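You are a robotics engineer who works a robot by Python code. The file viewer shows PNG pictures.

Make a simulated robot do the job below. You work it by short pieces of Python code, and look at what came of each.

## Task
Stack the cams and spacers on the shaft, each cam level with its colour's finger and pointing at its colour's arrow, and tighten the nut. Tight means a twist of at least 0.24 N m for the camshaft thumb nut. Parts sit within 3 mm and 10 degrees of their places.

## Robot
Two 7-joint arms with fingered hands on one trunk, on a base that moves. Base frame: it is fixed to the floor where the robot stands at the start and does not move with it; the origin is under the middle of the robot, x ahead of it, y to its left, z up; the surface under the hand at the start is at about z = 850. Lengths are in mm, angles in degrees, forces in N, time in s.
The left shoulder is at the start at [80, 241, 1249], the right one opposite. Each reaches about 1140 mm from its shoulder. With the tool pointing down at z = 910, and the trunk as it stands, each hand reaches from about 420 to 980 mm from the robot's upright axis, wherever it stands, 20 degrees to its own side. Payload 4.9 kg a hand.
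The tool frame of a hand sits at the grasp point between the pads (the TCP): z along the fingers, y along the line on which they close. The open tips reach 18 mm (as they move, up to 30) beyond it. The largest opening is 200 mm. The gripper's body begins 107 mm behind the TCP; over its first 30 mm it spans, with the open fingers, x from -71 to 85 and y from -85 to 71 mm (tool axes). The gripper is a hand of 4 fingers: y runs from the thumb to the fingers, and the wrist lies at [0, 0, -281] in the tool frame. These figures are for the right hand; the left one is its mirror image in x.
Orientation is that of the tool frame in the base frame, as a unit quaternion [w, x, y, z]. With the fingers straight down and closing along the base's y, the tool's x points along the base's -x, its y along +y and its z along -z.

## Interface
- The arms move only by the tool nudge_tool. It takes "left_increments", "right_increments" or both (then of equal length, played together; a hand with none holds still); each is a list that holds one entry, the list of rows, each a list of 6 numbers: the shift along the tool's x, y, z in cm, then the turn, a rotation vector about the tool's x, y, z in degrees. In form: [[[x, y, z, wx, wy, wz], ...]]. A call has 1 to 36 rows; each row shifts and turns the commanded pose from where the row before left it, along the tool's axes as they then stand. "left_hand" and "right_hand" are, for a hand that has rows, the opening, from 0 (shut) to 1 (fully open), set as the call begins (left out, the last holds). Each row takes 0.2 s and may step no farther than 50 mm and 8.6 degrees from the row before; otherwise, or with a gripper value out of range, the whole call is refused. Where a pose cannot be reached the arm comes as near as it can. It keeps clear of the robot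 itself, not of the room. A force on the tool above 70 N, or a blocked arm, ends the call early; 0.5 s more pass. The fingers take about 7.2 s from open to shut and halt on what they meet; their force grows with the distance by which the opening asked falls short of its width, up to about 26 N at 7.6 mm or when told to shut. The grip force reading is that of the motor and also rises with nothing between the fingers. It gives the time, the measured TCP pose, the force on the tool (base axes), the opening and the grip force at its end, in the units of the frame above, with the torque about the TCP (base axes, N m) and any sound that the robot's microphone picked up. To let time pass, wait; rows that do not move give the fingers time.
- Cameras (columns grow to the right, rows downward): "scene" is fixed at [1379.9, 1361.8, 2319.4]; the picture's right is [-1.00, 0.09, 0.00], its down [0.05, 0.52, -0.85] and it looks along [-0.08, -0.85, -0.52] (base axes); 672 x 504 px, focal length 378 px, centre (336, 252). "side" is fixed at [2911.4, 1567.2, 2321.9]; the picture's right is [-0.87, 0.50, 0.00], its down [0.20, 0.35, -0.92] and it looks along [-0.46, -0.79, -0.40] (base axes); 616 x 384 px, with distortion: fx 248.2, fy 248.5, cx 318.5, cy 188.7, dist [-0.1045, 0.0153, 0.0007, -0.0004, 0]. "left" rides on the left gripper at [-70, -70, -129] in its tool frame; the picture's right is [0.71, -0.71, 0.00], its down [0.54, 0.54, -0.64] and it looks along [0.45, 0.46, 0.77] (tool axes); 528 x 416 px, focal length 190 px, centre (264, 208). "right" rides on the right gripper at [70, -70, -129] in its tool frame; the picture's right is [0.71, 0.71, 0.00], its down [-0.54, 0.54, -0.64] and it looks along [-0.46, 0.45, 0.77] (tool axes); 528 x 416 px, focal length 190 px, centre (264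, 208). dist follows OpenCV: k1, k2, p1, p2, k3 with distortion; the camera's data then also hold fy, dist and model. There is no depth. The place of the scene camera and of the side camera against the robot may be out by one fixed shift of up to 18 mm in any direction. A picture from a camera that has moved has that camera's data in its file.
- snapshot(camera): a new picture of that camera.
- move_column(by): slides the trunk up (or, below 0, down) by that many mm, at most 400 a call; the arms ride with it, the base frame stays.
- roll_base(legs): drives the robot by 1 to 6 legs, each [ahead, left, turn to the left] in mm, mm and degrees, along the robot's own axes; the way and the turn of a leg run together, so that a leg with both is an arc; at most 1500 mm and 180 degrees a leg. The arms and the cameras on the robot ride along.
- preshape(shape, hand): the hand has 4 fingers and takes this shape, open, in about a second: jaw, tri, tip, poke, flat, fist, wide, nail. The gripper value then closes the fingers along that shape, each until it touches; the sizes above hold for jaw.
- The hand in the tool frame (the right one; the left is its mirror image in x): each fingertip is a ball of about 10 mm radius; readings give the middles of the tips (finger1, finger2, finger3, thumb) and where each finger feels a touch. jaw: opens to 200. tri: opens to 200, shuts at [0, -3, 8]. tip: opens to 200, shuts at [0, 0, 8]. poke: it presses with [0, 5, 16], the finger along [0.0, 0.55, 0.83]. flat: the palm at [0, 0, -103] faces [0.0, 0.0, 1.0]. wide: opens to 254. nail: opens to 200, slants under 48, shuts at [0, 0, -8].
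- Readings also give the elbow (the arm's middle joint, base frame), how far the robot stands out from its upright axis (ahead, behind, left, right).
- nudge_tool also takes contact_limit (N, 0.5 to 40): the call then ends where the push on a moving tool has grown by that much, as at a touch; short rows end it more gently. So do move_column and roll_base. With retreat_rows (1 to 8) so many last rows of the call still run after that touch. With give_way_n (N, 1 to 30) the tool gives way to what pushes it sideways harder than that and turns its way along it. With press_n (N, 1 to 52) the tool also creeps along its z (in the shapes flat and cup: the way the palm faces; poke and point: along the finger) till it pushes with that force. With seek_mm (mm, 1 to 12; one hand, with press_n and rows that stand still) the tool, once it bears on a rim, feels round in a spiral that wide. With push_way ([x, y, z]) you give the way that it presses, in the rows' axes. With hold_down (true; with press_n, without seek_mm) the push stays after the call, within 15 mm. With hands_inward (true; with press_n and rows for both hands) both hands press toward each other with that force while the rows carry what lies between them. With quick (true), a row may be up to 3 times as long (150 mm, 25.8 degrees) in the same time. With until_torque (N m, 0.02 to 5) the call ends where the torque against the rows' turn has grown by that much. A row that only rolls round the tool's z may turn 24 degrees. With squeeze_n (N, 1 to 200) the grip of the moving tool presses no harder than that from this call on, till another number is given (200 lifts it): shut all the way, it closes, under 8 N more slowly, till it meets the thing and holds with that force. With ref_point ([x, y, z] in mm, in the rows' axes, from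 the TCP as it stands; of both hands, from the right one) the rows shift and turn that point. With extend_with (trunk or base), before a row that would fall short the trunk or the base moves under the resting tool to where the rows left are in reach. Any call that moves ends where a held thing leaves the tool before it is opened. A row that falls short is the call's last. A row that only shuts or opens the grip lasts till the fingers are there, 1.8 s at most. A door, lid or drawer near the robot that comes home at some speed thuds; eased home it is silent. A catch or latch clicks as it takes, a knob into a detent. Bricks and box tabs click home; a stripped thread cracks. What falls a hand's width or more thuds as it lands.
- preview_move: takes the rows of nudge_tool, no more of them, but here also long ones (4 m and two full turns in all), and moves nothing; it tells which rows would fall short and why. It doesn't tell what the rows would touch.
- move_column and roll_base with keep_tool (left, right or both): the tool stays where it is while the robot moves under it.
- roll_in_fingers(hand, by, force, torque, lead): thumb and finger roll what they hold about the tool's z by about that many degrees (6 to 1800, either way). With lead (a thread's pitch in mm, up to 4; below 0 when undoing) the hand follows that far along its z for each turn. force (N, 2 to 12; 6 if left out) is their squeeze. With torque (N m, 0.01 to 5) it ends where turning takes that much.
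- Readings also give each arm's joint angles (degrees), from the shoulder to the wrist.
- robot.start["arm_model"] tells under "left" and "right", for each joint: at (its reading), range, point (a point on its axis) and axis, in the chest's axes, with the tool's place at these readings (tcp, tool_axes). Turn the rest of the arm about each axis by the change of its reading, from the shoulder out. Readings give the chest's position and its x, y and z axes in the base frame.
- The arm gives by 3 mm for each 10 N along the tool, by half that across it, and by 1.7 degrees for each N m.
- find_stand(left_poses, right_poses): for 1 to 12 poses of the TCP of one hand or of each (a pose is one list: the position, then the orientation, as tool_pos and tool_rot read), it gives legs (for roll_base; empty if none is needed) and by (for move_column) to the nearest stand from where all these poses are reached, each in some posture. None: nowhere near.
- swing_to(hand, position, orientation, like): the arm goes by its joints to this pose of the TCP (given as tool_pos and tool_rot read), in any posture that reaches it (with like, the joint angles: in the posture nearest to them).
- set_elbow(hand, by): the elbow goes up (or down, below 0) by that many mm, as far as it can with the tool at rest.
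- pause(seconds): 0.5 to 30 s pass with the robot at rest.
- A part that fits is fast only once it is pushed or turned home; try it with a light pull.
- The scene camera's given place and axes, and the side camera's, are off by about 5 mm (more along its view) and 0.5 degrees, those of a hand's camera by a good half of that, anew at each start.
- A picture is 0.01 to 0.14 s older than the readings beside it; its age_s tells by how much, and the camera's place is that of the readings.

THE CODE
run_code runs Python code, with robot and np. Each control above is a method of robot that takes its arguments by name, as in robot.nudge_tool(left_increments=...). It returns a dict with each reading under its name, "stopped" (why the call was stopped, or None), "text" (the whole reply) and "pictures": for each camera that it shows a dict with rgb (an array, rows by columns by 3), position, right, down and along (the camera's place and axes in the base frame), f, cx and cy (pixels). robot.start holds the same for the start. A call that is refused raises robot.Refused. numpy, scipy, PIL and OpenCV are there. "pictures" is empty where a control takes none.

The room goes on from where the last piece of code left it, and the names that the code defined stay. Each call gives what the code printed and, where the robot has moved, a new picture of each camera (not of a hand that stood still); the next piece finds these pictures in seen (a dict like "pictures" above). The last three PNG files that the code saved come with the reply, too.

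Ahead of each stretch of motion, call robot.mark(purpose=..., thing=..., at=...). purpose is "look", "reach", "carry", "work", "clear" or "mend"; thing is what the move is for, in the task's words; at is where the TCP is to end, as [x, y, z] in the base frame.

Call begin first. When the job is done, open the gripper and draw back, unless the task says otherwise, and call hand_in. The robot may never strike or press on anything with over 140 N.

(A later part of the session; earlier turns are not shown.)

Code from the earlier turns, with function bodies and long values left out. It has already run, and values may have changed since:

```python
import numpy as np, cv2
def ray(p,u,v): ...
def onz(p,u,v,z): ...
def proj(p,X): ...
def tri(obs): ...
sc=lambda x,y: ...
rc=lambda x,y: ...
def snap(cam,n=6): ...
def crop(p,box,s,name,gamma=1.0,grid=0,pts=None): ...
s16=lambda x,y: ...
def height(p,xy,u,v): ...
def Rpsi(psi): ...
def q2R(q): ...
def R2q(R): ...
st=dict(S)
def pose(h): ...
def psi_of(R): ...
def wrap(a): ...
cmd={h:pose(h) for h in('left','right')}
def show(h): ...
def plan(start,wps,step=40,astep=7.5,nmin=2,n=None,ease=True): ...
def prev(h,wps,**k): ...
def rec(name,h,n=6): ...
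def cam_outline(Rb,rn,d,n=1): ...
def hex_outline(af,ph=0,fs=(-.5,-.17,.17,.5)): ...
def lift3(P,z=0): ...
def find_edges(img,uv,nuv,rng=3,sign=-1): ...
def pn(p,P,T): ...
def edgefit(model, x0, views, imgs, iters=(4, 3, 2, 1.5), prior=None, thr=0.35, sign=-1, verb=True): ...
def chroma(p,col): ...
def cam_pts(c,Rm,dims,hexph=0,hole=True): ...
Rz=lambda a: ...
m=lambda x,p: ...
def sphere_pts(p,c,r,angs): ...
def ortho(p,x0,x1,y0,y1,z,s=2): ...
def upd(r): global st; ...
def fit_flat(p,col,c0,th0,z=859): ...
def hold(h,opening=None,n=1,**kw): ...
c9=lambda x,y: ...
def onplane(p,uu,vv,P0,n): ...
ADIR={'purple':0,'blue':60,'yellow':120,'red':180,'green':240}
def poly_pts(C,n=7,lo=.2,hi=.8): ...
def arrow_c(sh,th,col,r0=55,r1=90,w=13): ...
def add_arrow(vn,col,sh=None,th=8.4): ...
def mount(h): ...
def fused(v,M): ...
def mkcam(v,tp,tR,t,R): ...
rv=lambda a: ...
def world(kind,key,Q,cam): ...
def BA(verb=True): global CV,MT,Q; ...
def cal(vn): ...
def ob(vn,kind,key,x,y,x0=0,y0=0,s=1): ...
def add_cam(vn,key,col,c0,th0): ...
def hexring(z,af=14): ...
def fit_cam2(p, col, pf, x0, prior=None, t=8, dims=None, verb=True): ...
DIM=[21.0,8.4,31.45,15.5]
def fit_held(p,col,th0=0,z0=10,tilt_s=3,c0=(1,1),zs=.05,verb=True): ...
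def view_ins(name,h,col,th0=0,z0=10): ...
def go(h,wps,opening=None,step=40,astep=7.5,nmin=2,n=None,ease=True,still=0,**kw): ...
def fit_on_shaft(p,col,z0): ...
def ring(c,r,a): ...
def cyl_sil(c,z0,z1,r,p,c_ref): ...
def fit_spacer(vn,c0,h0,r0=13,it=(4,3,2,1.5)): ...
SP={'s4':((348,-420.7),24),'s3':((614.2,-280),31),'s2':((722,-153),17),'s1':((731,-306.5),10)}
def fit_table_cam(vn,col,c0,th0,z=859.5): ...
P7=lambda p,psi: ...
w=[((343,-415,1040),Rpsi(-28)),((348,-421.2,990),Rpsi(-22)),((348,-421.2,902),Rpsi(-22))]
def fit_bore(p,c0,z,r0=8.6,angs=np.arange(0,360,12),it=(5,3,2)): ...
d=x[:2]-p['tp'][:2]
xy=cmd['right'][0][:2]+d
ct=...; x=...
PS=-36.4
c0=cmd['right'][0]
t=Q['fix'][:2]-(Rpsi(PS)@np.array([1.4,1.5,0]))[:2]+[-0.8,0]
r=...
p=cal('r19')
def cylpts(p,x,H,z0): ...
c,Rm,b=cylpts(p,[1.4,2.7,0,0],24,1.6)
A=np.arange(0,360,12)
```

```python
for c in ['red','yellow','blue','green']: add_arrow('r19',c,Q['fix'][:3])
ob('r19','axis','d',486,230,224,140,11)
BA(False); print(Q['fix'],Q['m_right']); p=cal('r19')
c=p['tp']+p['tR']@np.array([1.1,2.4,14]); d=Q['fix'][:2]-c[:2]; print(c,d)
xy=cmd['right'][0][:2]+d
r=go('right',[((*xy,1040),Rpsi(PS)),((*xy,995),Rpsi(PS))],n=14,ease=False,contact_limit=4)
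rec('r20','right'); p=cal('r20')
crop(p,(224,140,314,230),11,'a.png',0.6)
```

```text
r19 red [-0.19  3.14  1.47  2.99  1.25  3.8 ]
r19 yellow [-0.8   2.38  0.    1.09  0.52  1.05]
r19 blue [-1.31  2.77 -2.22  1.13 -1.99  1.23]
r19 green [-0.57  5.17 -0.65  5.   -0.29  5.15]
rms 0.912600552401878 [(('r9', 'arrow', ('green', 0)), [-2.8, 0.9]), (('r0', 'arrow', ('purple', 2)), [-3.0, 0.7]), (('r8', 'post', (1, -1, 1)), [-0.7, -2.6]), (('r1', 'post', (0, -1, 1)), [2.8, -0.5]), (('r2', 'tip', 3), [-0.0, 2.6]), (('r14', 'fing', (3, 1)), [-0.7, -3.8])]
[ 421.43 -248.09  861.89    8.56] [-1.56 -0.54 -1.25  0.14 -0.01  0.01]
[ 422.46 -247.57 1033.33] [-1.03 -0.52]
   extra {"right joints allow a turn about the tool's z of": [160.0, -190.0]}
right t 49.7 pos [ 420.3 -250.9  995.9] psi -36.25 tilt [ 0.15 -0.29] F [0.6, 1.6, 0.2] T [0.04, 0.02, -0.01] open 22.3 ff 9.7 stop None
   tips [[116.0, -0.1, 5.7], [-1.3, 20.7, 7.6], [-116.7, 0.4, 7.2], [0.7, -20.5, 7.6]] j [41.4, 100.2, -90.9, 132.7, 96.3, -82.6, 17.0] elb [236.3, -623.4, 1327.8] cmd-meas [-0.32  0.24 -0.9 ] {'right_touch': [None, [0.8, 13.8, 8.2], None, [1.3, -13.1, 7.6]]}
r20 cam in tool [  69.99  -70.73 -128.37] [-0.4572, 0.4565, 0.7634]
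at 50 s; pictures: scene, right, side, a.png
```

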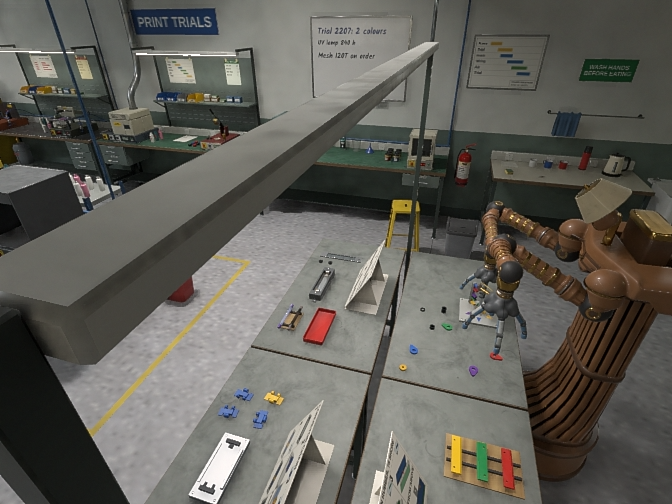

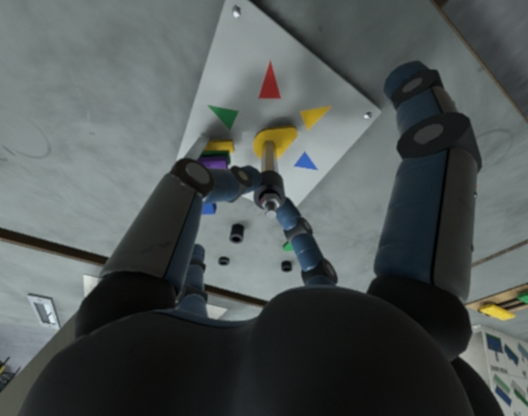

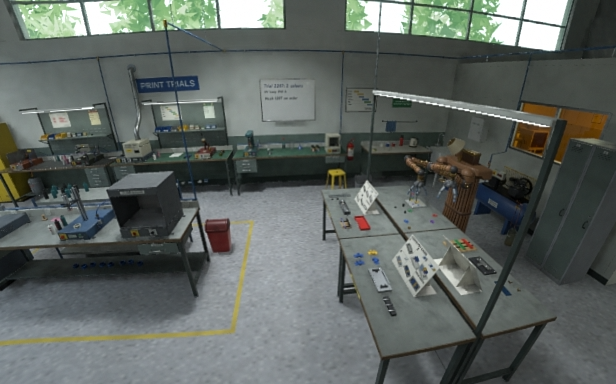

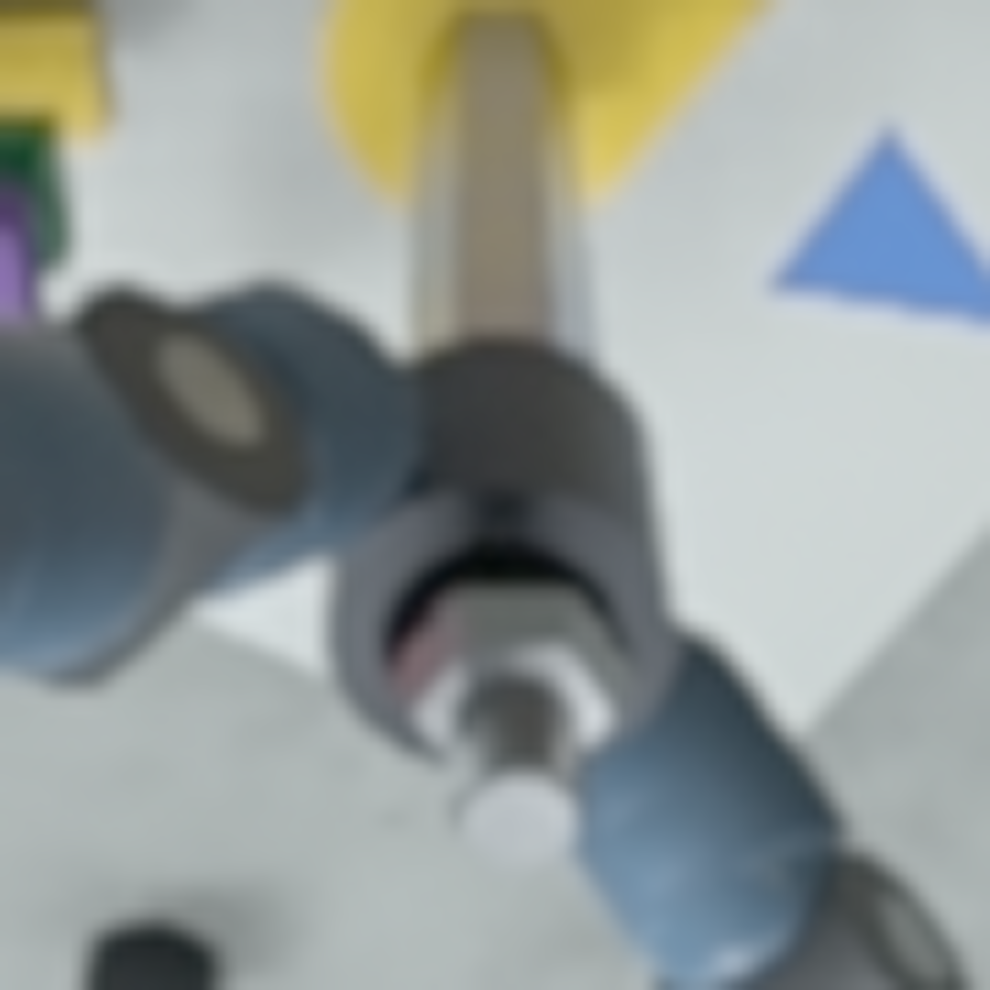

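```python
xy=xy+[0.1,0.5]
r=go('right',[((*xy,914.5),Rpsi(PS))],n=17,ease=False,contact_limit=6)
assert not r['stopped']
robot.mark(purpose='clear',thing='24 mm spacer',at=[xy[0],xy[1],1040])
r=hold('right',40,1)
rec('r21','right'); p=cal('r21')
crop(p,(184,130,344,290),6,'a.png',0.7,pts=proj(p,ring(np.r_[Q['fix'][:2],904],13.7,A)[0]))
r=go('right',[((*xy,1040),Rpsi(PS))],step=35)
robot.mark(purpose='reach',thing='green cam',at=[632,-147,869])
r=go('right',[((500,-212,1048),Rpsi(-39)),((610,-158,990),Rpsi(-43)),((631.3,-147.6,897),Rpsi(-43.7))],opening=54,step=35)
rec('r22','right'); p=cal('r22'); x,P=fit_table_cam('r22','green',(631.8,-147.4),-43.7)
crop(p,(204,130,324,250),8,'b.png',0.8,pts=proj(p,P))
```

```text
extra {"right joints allow a turn about the tool's z of": [150.0, -190.0]}
right t 53.4 pos [ 420.2 -250.1  914.5] psi -36.25 tilt [ 0.18 -0.18] F [-0.1, -0.5, -0.6] T [0.01, 0.0, 0.01] open 22.1 ff 9.5 stop None
   tips [[116.0, -0.1, 5.7], [0.1, 21.7, 7.3], [-116.7, 0.4, 7.2], [0.7, -20.5, 7.6]] j [39.9, 95.0, -100.7, 132.3, 85.9, -78.9, 18.7] elb [253.6, -620.0, 1282.7] cmd-meas [-0.12 -0.06  0.  ] {'right_touch': [None, [2.1, 13.8, 8.4], None, [1.0, -13.0, 7.8]]}
   extra {'left_mean force': [0.11, -0.41, -0.07], 'right_mean force': [-0.19, -0.02, -0.1], "right joints allow a turn about the tool's z of": [150.0, -190.0]}
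right t 54.9 pos [ 420.5 -250.5  916.7] psi -36.25 tilt [ 0.29 -0.22] F [0.4, 0.9, -0.1] T [0.01, -0.01, 0.02] open 40.8 ff 0.1 stop None
   tips [[145.6, -0.1, -12.0], [0.4, 30.1, 7.8], [-145.5, 0.0, -11.8], [0.2, -30.7, 8.1]] j [39.9, 95.1, -100.6, 132.4, 85.9, -78.9, 18.7] elb [249.5, -617.9, 1284.3] cmd-meas [-0.42  0.34 -2.2 ] {}
r21 cam in tool [  69.81  -71.63 -127.04] [-0.4549, 0.4543, 0.7659]
   extra {"right joints allow a turn about the tool's z of": [160.0, -190.0]}
right t 56.8 pos [ 418.9 -250.7 1041.6] psi -36.25 tilt [ 0.26 -0.32] F [0.1, -0.5, -0.1] T [0.0, -0.03, -0.01] open 40.8 ff 0.0 stop None
   tips [[146.3, -0.2, -13.5], [0.4, 30.1, 7.8], [-143.6, 0.4, -11.3], [0.2, -30.7, 8.1]] j [42.1, 103.0, -85.5, 132.1, 102.1, -84.8, 16.2] elb [231.7, -617.9, 1353.6] cmd-meas [ 1.18  0.54 -1.6 ] {}
   extra {"right joints allow a turn about the tool's z of": [160.0, -180.0]}
right t 60.2 pos [ 630.9 -148.5  897.6] psi -43.43 tilt [ 0.28 -0.23] F [-0.1, -0.3, -0.4] T [-0.04, 0.0, 0.02] open 54.1 ff 0.1 stop None
   tips [[146.3, -0.2, -13.5], [-0.2, 36.8, 7.7], [-143.6, 0.4, -11.3], [0.3, -37.0, 7.5]] j [14.5, 92.8, -100.9, 94.7, 91.3, -78.9, 13.2] elb [383.0, -474.5, 1261.2] cmd-meas [ 0.4  0.9 -0.6] {}
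r22 cam in tool [  68.28  -69.22 -129.26] [-0.4553, 0.4539, 0.766]
  fit [ 632.11 -146.56  -44.72   -0.04] med res 0.10 n 58
at 60 s; pictures: scene, right, side, a.png, b.png
```

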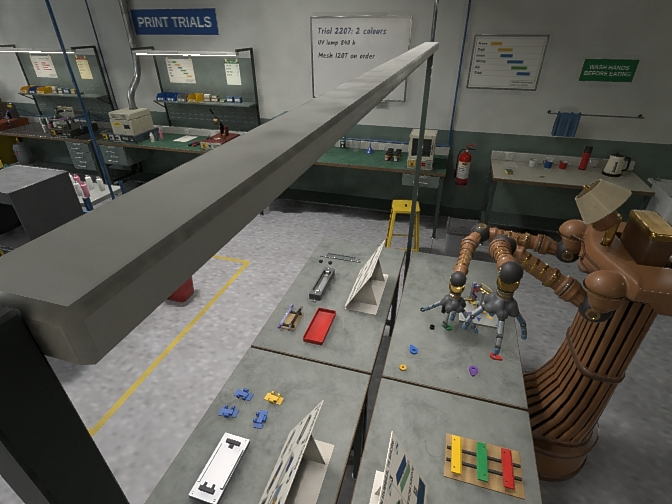

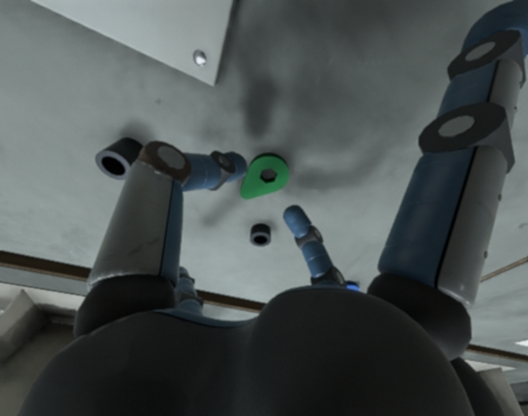

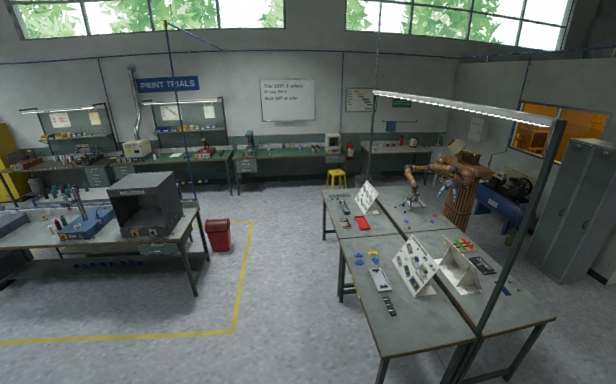

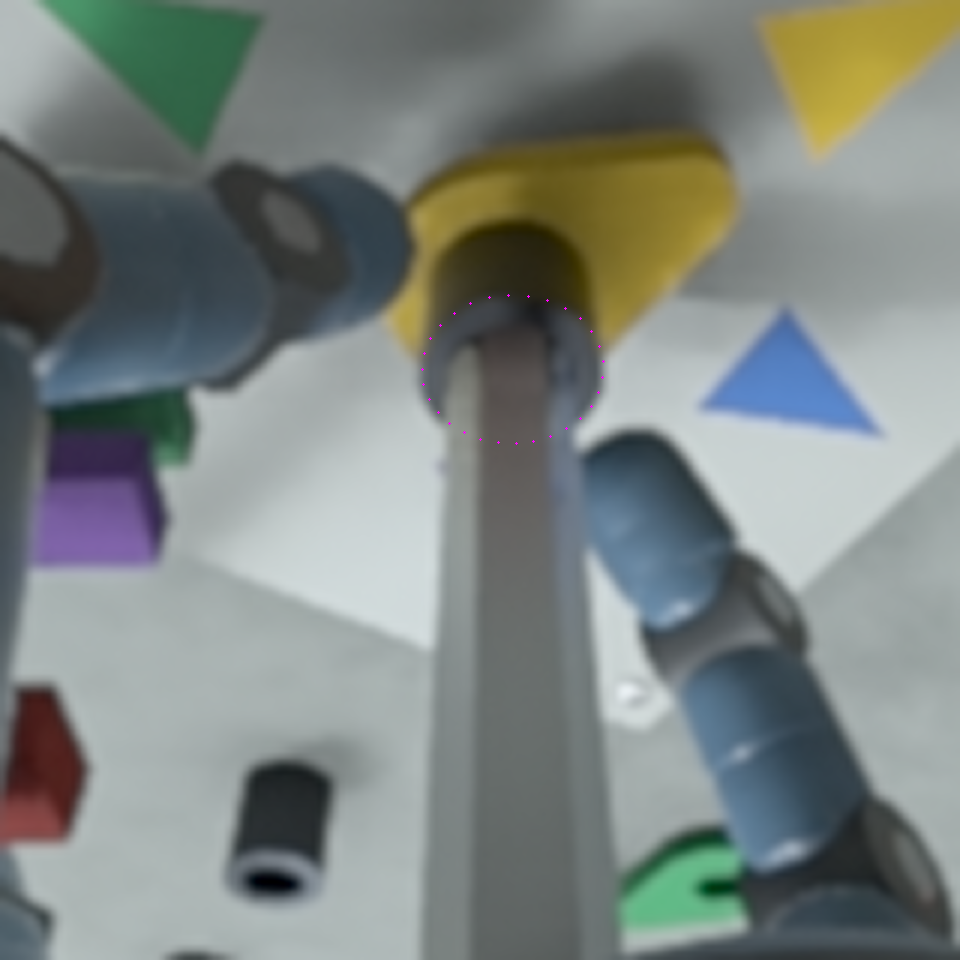

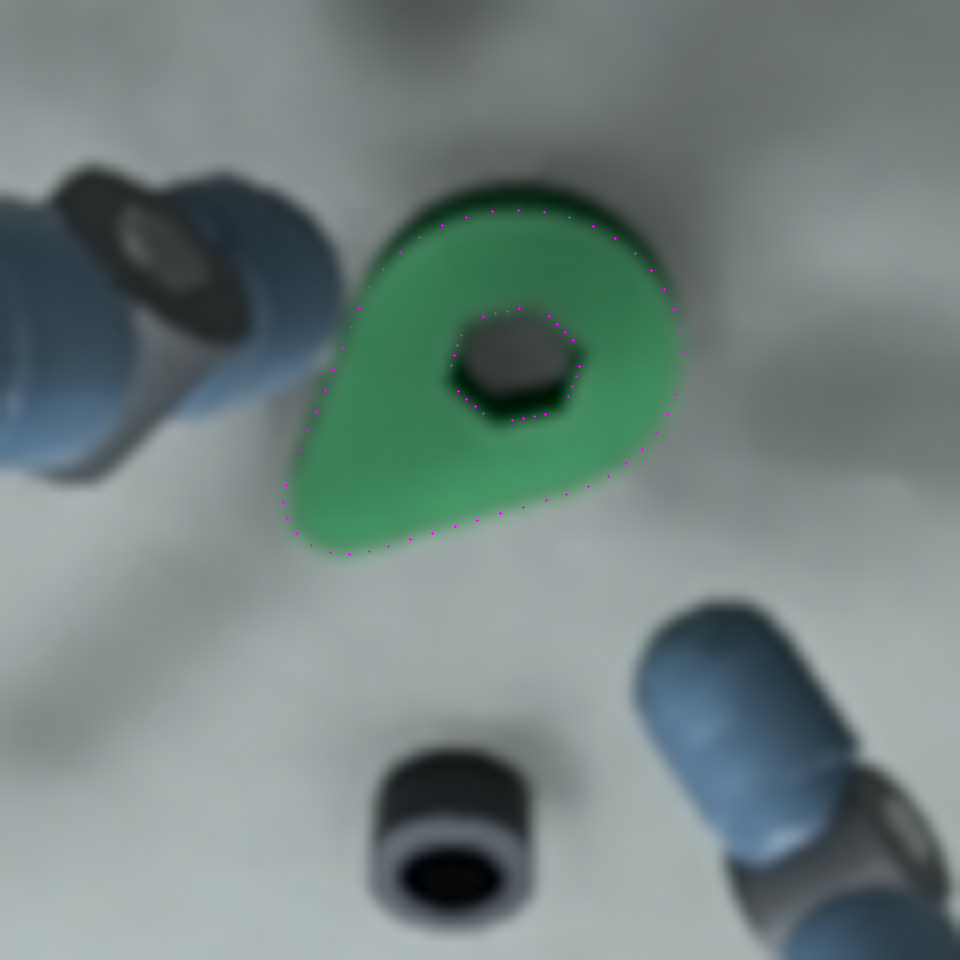

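```python
def pick_cam(h,col,vn_prev,x,psi,name,off=(0.5,0.9),sq=10):
    p=cal(vn_prev); d=x[:2]-(Rpsi(psi)@np.r_[off,0])[:2]-p['tp'][:2]; xy=cmd[h][0][:2]+d
    r=go(h,[((*xy,886),Rpsi(psi)),((*xy,866),Rpsi(psi))],n=10,ease=False,contact_limit=2.5)
    rec(name,h); p=cal(name); x,P=fit_table_cam(name,col,x[:2],x[2]); ct=p['tR'].T@(np.r_[x[:2],859.5]-p['tp']); print('in tool',ct)
    ok=np.abs(ct[:2]-off).max()<2 and abs(x[3])<.6 and p['tp'][2]<871
    if ok:
        hold(h,0,1,squeeze_n=sq)
        rec(name+'g',h); p=cal(name+'g'); x,P=fit_table_cam(name+'g',col,x[:2],x[2]); ct=p['tR'].T@(np.r_[x[:2],859.5]-p['tp']); print('in tool',ct,'ang',wrap(x[2]-psi_of(p['tR'])))
    crop(p,(204,130,324,250),8,'a.png',0.8,pts=proj(p,P))
    return ok,ct
ok,ct=pick_cam('right','green','r22',x,-44.9,'r23')
```

```text
extra {"right joints allow a turn about the tool's z of": [160.0, -180.0], 'stopped in row 10 (right hand)': "the force on the tool changed by as much as was asked; the commanded pose now lies on the row's line, as far along as the tool got"}
right t 62.9 pos [ 631.1 -147.1  869.1] psi -44.77 tilt [ 0.12 -0.3 ] F [-0.9, 0.7, 0.9] T [0.02, -0.03, 0.01] open 54.9 ff 0.1 stop stopped in row 10 (right hand): the force on the tool changed by as much as was asked; the commanded pose now lies on the row's line, as far along as the tool got
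   tips [[146.3, -0.2, -13.5], [-0.2, 36.8, 7.7], [-143.6, 0.4, -11.3], [0.5, -35.8, 7.4]] j [13.9, 91.0, -102.7, 93.7, 89.7, -77.4, 14.4] elb [386.6, -470.3, 1244.5] cmd-meas [0.55 0.58 0.  ] {}
r23 cam in tool [  68.83  -68.95 -127.61] [-0.4529, 0.4542, 0.7672]
  fit [ 631.49 -146.23  -46.77    0.08] med res 0.10 n 60
in tool [0.5  0.48 9.31]
   extra {'left_mean force': [0.08, -0.03, 0.13], 'right_mean force': [0.35, 0.18, 0.15], "right joints allow a turn about the tool's z of": [160.0, -180.0]}
right t 64.4 pos [ 632.8 -147.3  869.6] psi -44.77 tilt [ 0.12 -0.3 ] F [0.5, -0.5, -0.5] T [0.0, 0.02, 0.01] open 38.6 ff 9.5 stop None
   tips [[134.0, 0.0, -3.2], [0.1, 28.7, 7.3], [-130.0, -0.4, -1.0], [0.3, -26.8, 8.2]] j [14.0, 91.0, -102.7, 93.7, 89.7, -77.4, 14.4] elb [387.1, -471.5, 1240.7] cmd-meas [-1.15  0.78 -0.5 ] {'right_touch': [None, [1.0, 22.2, 9.1], None, [1.1, -19.8, 9.0]]}
r23g cam in tool [  68.77  -70.29 -127.61] [-0.454, 0.4533, 0.7671]
  fit [ 633.18 -145.72  -46.62    0.05] med res 0.09 n 52
in tool [1.1  1.69 9.82] ang -1.8317641479652025
at 64 s; pictures: scene, right, side, a.png
```

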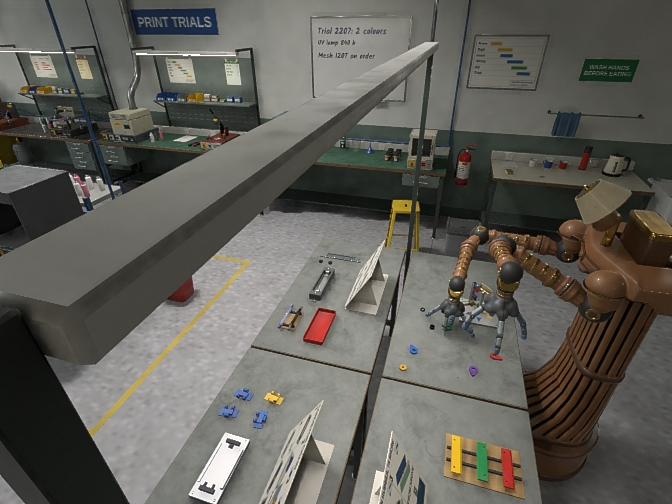

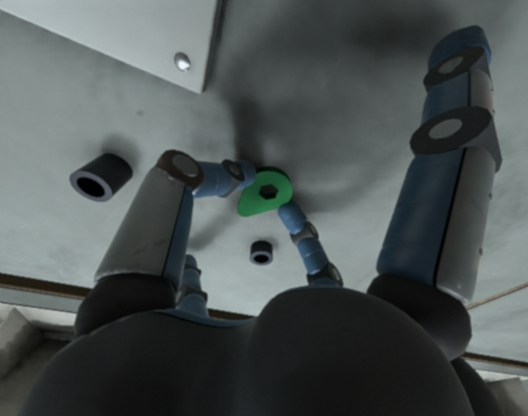

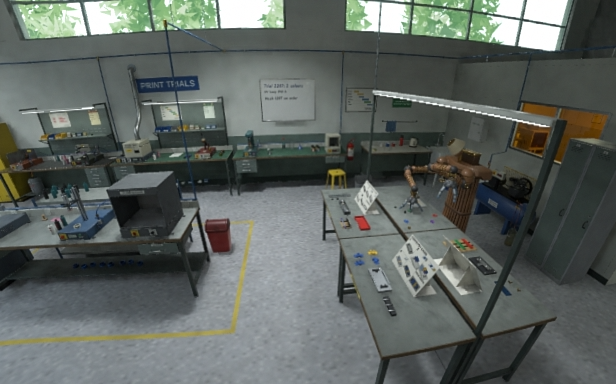

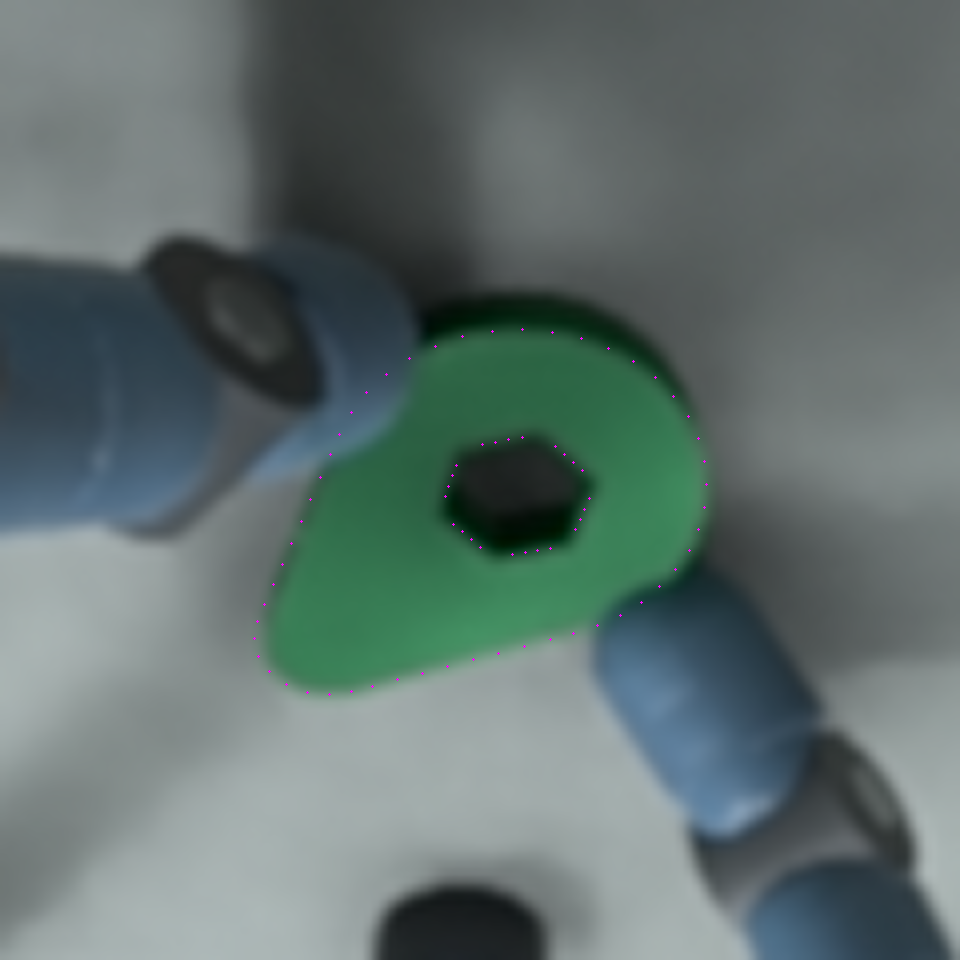

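```python
def fit_cam2(p,col,pf,x0,prior=None,t=8,dims=None,verb=True):
    D=(lambda x:DIM) if dims is None else dims
    c,Rm=pf(np.array(x0,float)); P,N,T=cam_pts(c,Rm,D(np.array(x0,float))); v=p['position']-P; v/=np.linalg.norm(v,axis=1)[:,None]; s=(v*N).sum(1)
    a=np.asarray(p['rgb'],float); ok=np.ones(len(P),bool)
    for tp in p['tips']:
        W=p['tp']+p['tR']@tp; o=np.r_[tp[:2],0]; o/=np.linalg.norm(o)
        for k in(0,6,12,18,26):
            B=W+p['tR']@(o*.7+np.array([0,0,-.7]))*k; d=B-P; al=(d*v).sum(1)
            ok&=~((np.linalg.norm(d-al[:,None]*v,axis=1)<(12 if k<15 else 16))&(al>-4))
    pa=dict(p,sel=ok&(s<0.0)); pb=dict(p,sel=ok&(s>.36))
    lum={'yellow':a[...,0],'red':a[...,0],'green':a[...,1],'blue':a[...,2],'purple':(a[...,0]+a[...,2])/2}[col]
    def m(x,q): return tuple(w[q['sel']] for w in cam_pts(*pf(x),D(x)))
    vs,im=([pa,pb],[chroma(p,col),lum]) if pb['sel'].sum()>3 else ([pa],[chroma(p,col)])
    x=edgefit(m,x0,vs,im,iters=(4,3,2,1.5),prior=prior,thr=.2,verb=verb)
    return x,cam_pts(*pf(x),D(x))[0]
x,P=fit_held(cal('r23g'),'green',180,9.8,tilt_s=.1)
robot.mark(purpose='carry',thing='green cam',at=[420,-248,924])
PS=-111.44+wrap(x[5]-180)*.7; print(PS)
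c0=cmd['right'][0]; t=Q['fix'][:2]-(Rpsi(PS)@np.r_[x[:2],0])[:2]
r=go('right',[(c0+[0,0,40],cmd['right'][1]),((590,-166,1005),Rpsi(-65)),((480,-220,1052),Rpsi(-100)),((*t,1040),Rpsi(PS))],step=30)
def hover_cam(name,h,col,th0,z0,arrows):
    rec(name,h)
    for c in arrows: add_arrow(name,c,Q['fix'][:3])
    if arrows: BA(False)
    p=cal(name); x,P=fit_held(p,col,th0,z0)
    c=p['tp']+p['tR']@x[:3]; nose=p['tR']@Rz(x[5])[:,0]; na=np.degrees(np.arctan2(nose[1],nose[0]))
    d=Q['fix'][:2]-c[:2]; da=wrap(Q['fix'][3]+ADIR[col]-na); print('hole',c,'to go',d,'turn %.2f'%da)
    crop(p,(204,115,324,235),8,'a.png',0.8,pts=proj(p,np.r_[P,hexring(945,13.6),hexring(996,13.6)]))
    return d,da
d,da=hover_cam('r24','right','green',180,10.5,[])
```

```text
fit [  1.11   1.69   9.8   -0.01   0.03 182.06   0.05] med res 0.09 n 49
-110.0001223329559
   extra {"right joints allow a turn about the tool's z of": [80.0, -260.0]}
right t 68.3 pos [ 417.8 -250.  1039.5] psi -109.70 tilt [ 0.04 -0.25] F [0.9, 0.4, -0.5] T [0.0, 0.01, 0.02] open 38.3 ff 10.1 stop None
   tips [[115.4, -0.3, 6.1], [0.1, 28.7, 7.3], [-116.7, 0.9, 5.9], [0.3, -26.8, 8.2]] j [42.4, 107.8, -87.7, 132.0, 104.5, -80.1, 88.4] elb [226.5, -610.2, 1384.9] cmd-meas [1.66 1.44 0.5 ] {'right_touch': [None, [0.5, 22.6, 9.1], None, [1.5, -19.5, 10.2]]}
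r24 cam in tool [  69.11  -68.41 -129.52] [-0.4531, 0.4551, 0.7666]
  fit [  1.23   1.74  10.5   -0.97  -0.9  179.26  -0.61] med res 0.12 n 50
hole [ 420.55 -249.69 1029.68] to go [0.89 1.6 ] turn -2.49
at 68 s; pictures: scene, right, side, a.png
```

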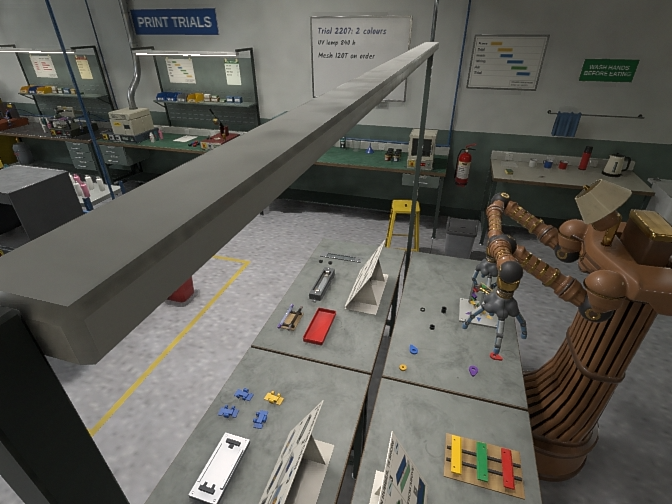

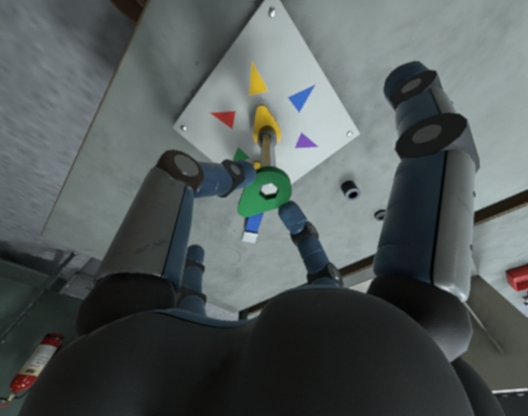

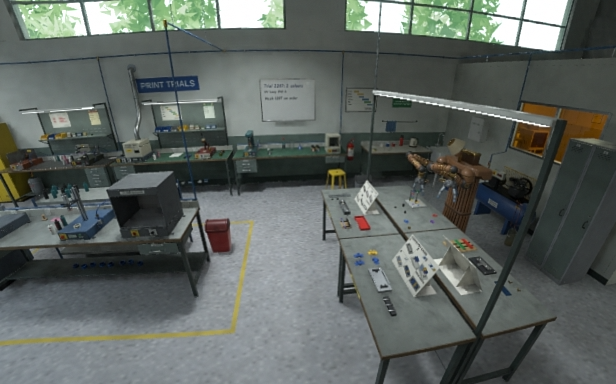

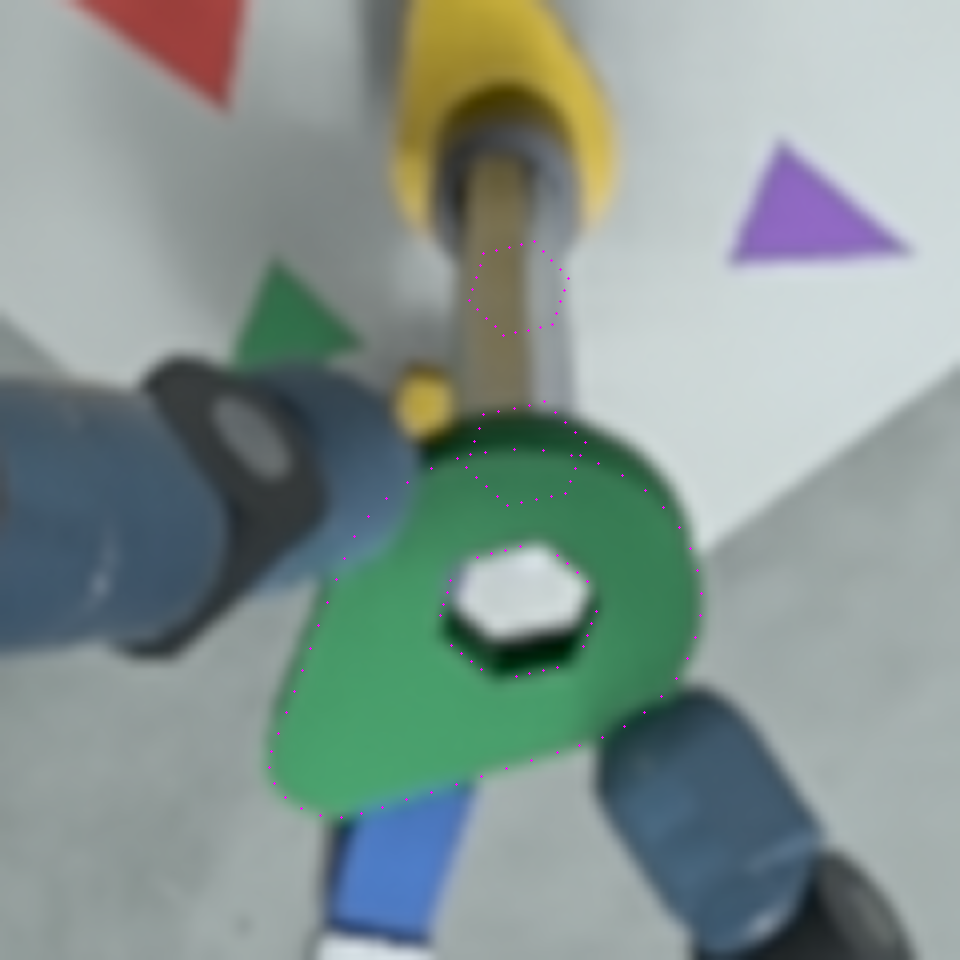

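```python
for c in ['red','yellow','blue','purple']: add_arrow('r24',c,Q['fix'][:3])
ob('r24','axis','e',514,370,204,115,8)
BA(False); print(Q['fix'],Q['m_right'])
p=cal('r24'); x,P=fit_held(p,'green',180,10.5); c=p['tp']+p['tR']@x[:3]; d=Q['fix'][:2]-c[:2]; print(d)
xy=cmd['right'][0][:2]+d; PS=-111.8
r=go('right',[((*xy,1034),Rpsi(PS)),((*xy,1000),Rpsi(PS))],n=12,ease=False,contact_limit=4)
d,da=hover_cam('r25','right','green',180,10.5,[])
```

```text
r24 red [ 3.41 -1.53  4.94 -1.87  4.47 -1.  ]
r24 yellow [ 2.71 -2.3   3.58 -3.5   4.14 -3.39]
r24 blue [ 2.09 -2.36  1.17 -3.55  1.89 -3.9 ]
r24 purple [ 1.33 -1.73  0.59 -2.14  0.56 -1.99]
rms 0.8867904143219577 [(('r9', 'arrow', ('green', 0)), [-2.9, 0.9]), (('r0', 'arrow', ('purple', 2)), [-2.9, 0.6]), (('r8', 'post', (1, -1, 1)), [-0.8, -2.7]), (('r1', 'post', (0, -1, 1)), [2.9, -0.5]), (('r2', 'tip', 3), [0.4, 2.9]), (('r14', 'fing', (3, 1)), [-0.7, -3.8])]
[ 420.8  -248.35  862.94    8.55] [-1.38 -0.98 -1.81  0.14  0.02 -0.01]
  fit [  1.23   1.61  10.5   -1.31  -1.22 179.49  -0.61] med res 0.11 n 50
[ 0.56 -0.29]
   extra {"right joints allow a turn about the tool's z of": [80.0, -260.0], 'stopped in row 9 (right hand)': "the force on the tool changed by as much as was asked; the commanded pose now lies on the row's line, as far along as the tool got"}
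right t 70.7 pos [ 418.8 -249.3 1019.7] psi -111.60 tilt [ 0.19 -0.28] F [-2.0, 0.4, -1.0] T [0.0, 0.07, 0.03] open 38.0 ff 9.8 stop stopped in row 9 (right hand): the force on the tool changed by as much as was asked; the commanded pose now lies on the row's line, as far along as the tool got
   tips [[115.4, -0.3, 6.1], [-0.6, 28.5, 7.1], [-116.7, 0.9, 5.9], [0.3, -26.8, 8.2]] j [41.8, 106.5, -90.1, 132.5, 101.7, -79.0, 91.2] elb [232.9, -611.7, 1374.5] cmd-meas [1.22 0.45 0.  ] {'right_touch': [None, [0.5, 21.1, 9.0], None, [0.8, -20.8, 9.7]]}
r25 cam in tool [  69.43  -70.38 -127.99] [-0.4529, 0.4556, 0.7664]
  fit [  1.13   1.03  10.5   -0.81  -3.4  179.16  -0.47] med res 0.15 n 44
hole [ 420.07 -248.43 1009.13] to go [0.72 0.07] turn -0.64
at 71 s; pictures: scene, right, side, a.png
```

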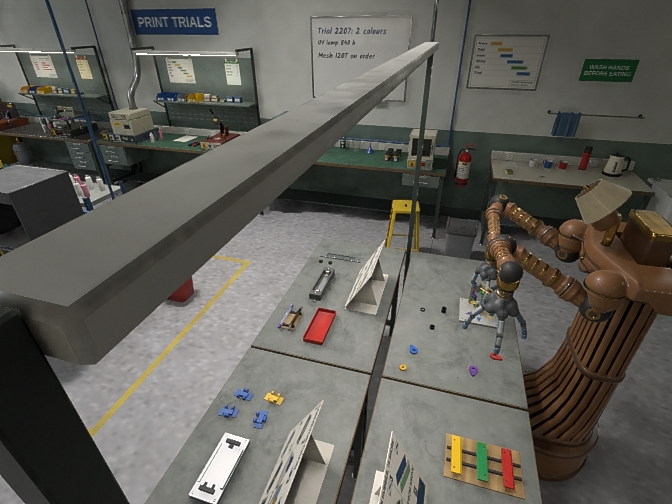

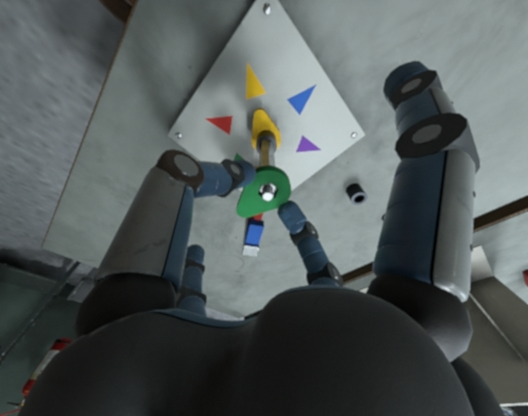

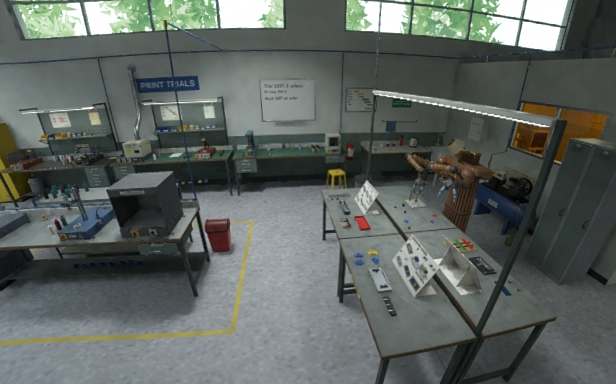

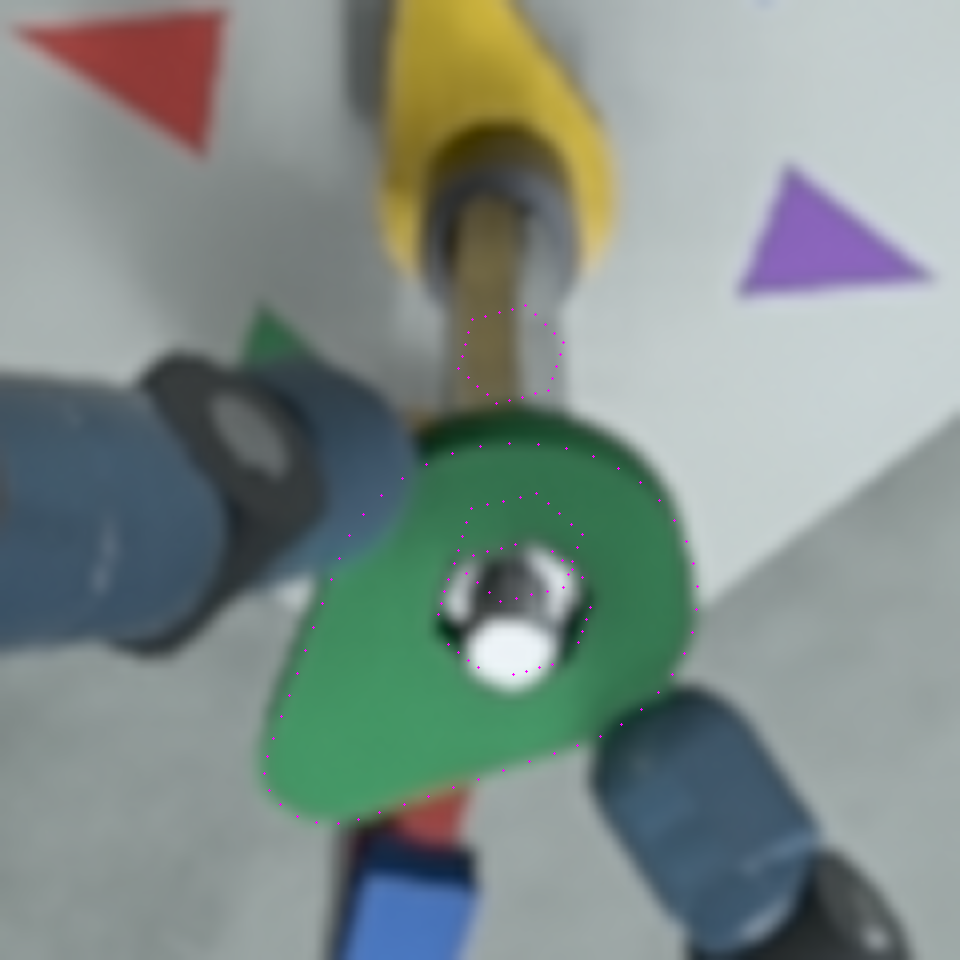

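```python
xy=cmd['right'][0][:2]+[-1.3,0.1]; PS=-112
r=go('right',[((*xy,1017.5),Rpsi(PS)),((*xy,998),Rpsi(PS))],n=8,ease=False,contact_limit=7)
if not r['stopped']:
    F=np.array(st['right_force'][:2]); xy=xy+np.where(np.abs(F)>1.2,0.25*F,0)
    r=go('right',[((*xy,990),Rpsi(PS)),((*xy,924.5),Rpsi(PS))],n=16,ease=False,contact_limit=6)
d,da=hover_cam('r26','right','green',180,10.5,[])
```

```text
extra {"right joints allow a turn about the tool's z of": [80.0, -260.0]}
right t 72.8 pos [ 419.  -248.5  997.2] psi -111.76 tilt [ 0.38 -0.16] F [-1.5, -0.5, -0.3] T [-0.02, -0.01, -0.02] open 38.0 ff 10.4 stop None
   tips [[115.4, -0.3, 6.1], [-0.3, 28.4, 6.5], [-116.7, 0.9, 5.9], [0.3, -26.8, 8.2]] j [41.3, 104.9, -92.6, 133.0, 98.7, -78.1, 92.2] elb [235.8, -613.2, 1358.9] cmd-meas [-0.28 -0.25  0.8 ] {'right_touch': [None, [0.7, 21.2, 9.5], None, [0.8, -19.4, 10.2]]}
   extra {"right joints allow a turn about the tool's z of": [70.0, -260.0], 'stopped in row 16 (right hand)': "the force on the tool changed by as much as was asked; the commanded pose now lies on the row's line, as far along as the tool got"}
right t 76.8 pos [ 417.3 -250.3  928.1] psi -111.76 tilt [ 0.16 -0.03] F [-3.0, 0.8, 1.4] T [0.03, 0.06, 0.03] open 37.5 ff 10.2 stop stopped in row 16 (right hand): the force on the tool changed by as much as was asked; the commanded pose now lies on the row's line, as far along as the tool got
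   tips [[115.4, -0.3, 6.1], [0.2, 28.9, 8.2], [-115.2, 0.5, 6.7], [0.3, -26.8, 8.2]] j [39.6, 100.0, -101.0, 132.9, 89.3, -75.2, 94.2] elb [251.9, -612.0, 1316.3] cmd-meas [1.04 1.55 0.  ] {'right_touch': [None, [0.7, 22.1, 9.8], None, [0.8, -20.0, 9.0]]}
r26 cam in tool [  70.38  -70.03 -126.76] [-0.4547, 0.4565, 0.7647]
  fit [  0.86   1.24  10.5    1.59   0.34 177.28  -0.38] med res 0.11 n 35
hole [ 418.99 -249.46  917.  ] to go [1.8  1.11] turn -2.39
at 77 s; pictures: scene, right, side, a.png
```

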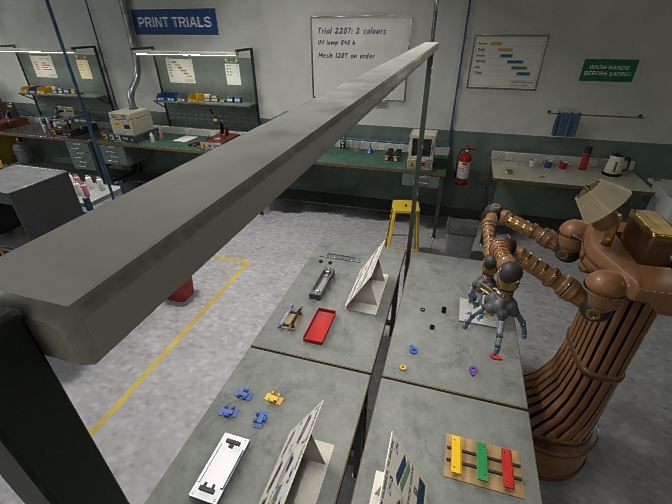

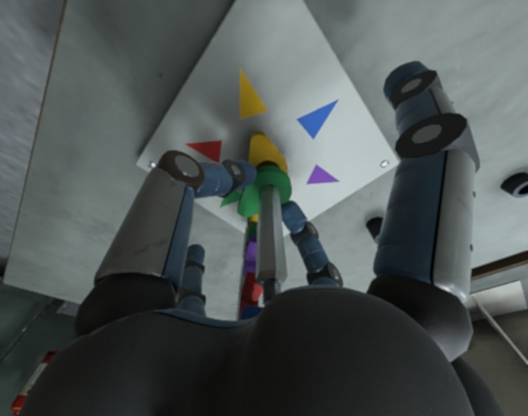

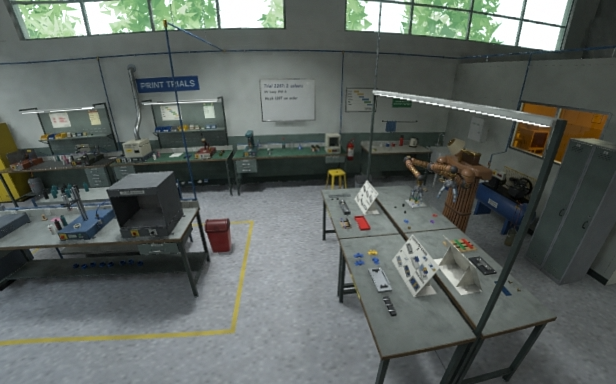

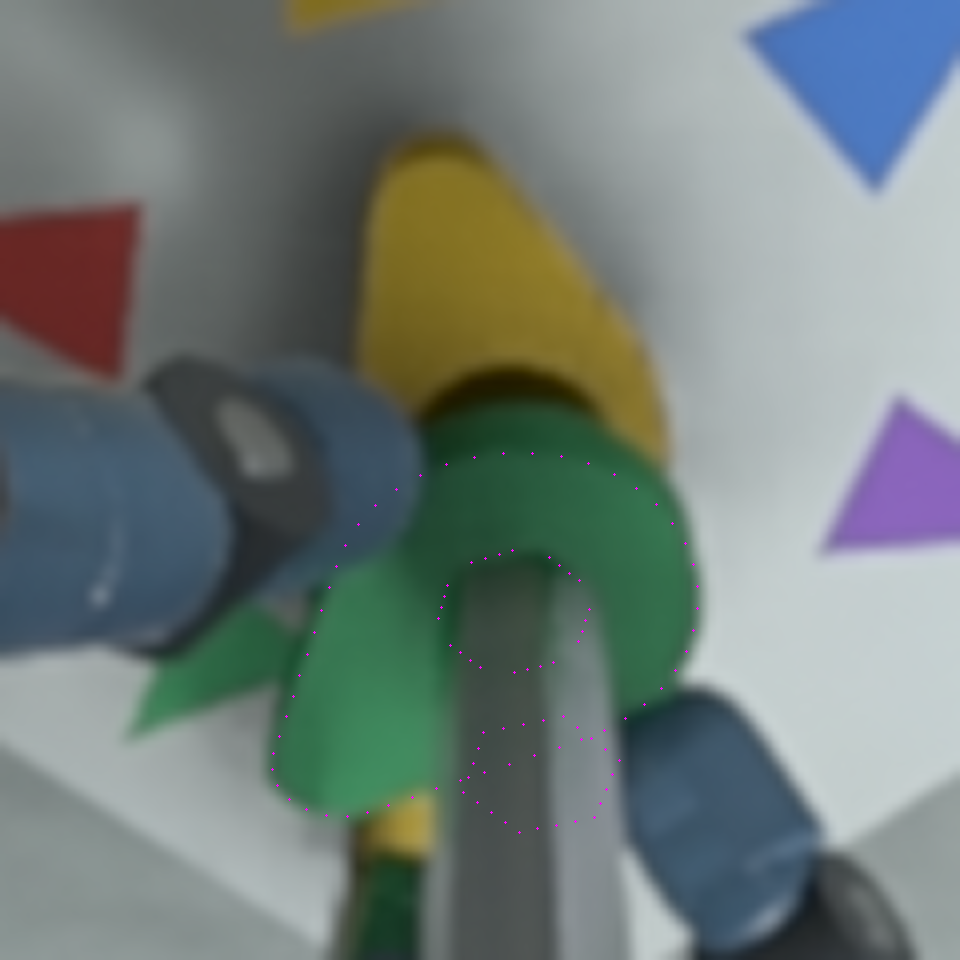

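```python
robot.mark(purpose='clear',thing='green cam',at=[418,-249,1040])
r=hold('right',50,1)
rec('r27','right'); p=cal('r27'); x,P=fit_on_shaft(p,'green',915)
crop(p,(184,115,344,325),5,'a.png',0.7,pts=proj(p,P))
xy=cmd['right'][0][:2]+[-.5,0]
r=go('right',[((*xy,1040),Rpsi(PS))],step=35)
if abs(x[0]-915)<3.5:
    robot.mark(purpose='reach',thing='10 mm spacer',at=[731,-306,869])
    r=go('right',[((530,-262,1050),Rpsi(-88)),((700,-300,975),Rpsi(-42)),((731,-306.5,895),Rpsi(-36.4))],opening=42,step=38)
    rec('r28','right'); p=cal('r28')
    crop(p,(214,130,314,230),10,'b.png',0.7,pts=proj(p,ring(np.r_[SP['s1'][0],859.5],13.7,A)[0]))
```

```text
extra {'left_mean force': [-0.03, 0.02, 0.24], 'right_mean force': [-0.97, 0.32, 1.0], "right joints allow a turn about the tool's z of": [70.0, -260.0]}
right t 78.2 pos [ 418.8 -248.5  925.7] psi -111.76 tilt [ 0.48 -0.09] F [1.0, -0.5, 0.2] T [0.01, -0.02, -0.02] open 50.6 ff 0.0 stop None
   tips [[143.7, -0.2, -11.6], [0.0, 35.6, 7.7], [-144.8, 0.2, -12.2], [-0.4, -35.4, 8.3]] j [39.5, 99.9, -101.2, 132.9, 89.1, -75.2, 94.3] elb [255.5, -613.3, 1317.8] cmd-meas [-0.46 -0.25  2.4 ] {}
r27 cam in tool [  67.72  -69.05 -129.17] [-0.4574, 0.4545, 0.7644]
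  fit [915.63 249.09  -0.14  -0.52  -1.47] med res 0.22 n 61
   extra {"right joints allow a turn about the tool's z of": [80.0, -260.0]}
right t 79.9 pos [ 418.9 -248.9 1037.1] psi -111.76 tilt [ 0.48 -0.09] F [0.8, 0.4, 0.5] T [-0.02, 0.02, -0.01] open 50.3 ff 0.0 stop None
   tips [[145.9, -0.5, -13.9], [0.0, 35.6, 7.7], [-145.0, 0.0, -12.5], [0.1, -34.1, 7.6]] j [42.5, 107.1, -87.5, 132.3, 103.6, -80.4, 90.8] elb [225.6, -615.3, 1378.3] cmd-meas [-1.06  0.15  2.9 ] {}
   extra {"right joints allow a turn about the tool's z of": [190.0, -150.0]}
right t 83.3 pos [ 733.6 -307.   895.3] psi -36.36 tilt [0.25 0.04] F [0.7, 0.2, -0.7] T [-0.01, 0.03, 0.0] open 42.0 ff 0.1 stop None
   tips [[145.9, -0.5, -13.9], [-0.3, 30.5, 7.3], [-145.0, 0.0, -12.5], [0.0, -31.0, 8.3]] j [19.1, 89.0, -97.6, 74.0, 90.8, -82.0, -18.8] elb [364.9, -505.9, 1236.0] cmd-meas [-2.6  0.5 -0.3] {}
r28 cam in tool [  70.95  -70.51 -127.65] [-0.4564, 0.4552, 0.7645]
at 83 s; pictures: scene, right, side, a.png, b.png
```

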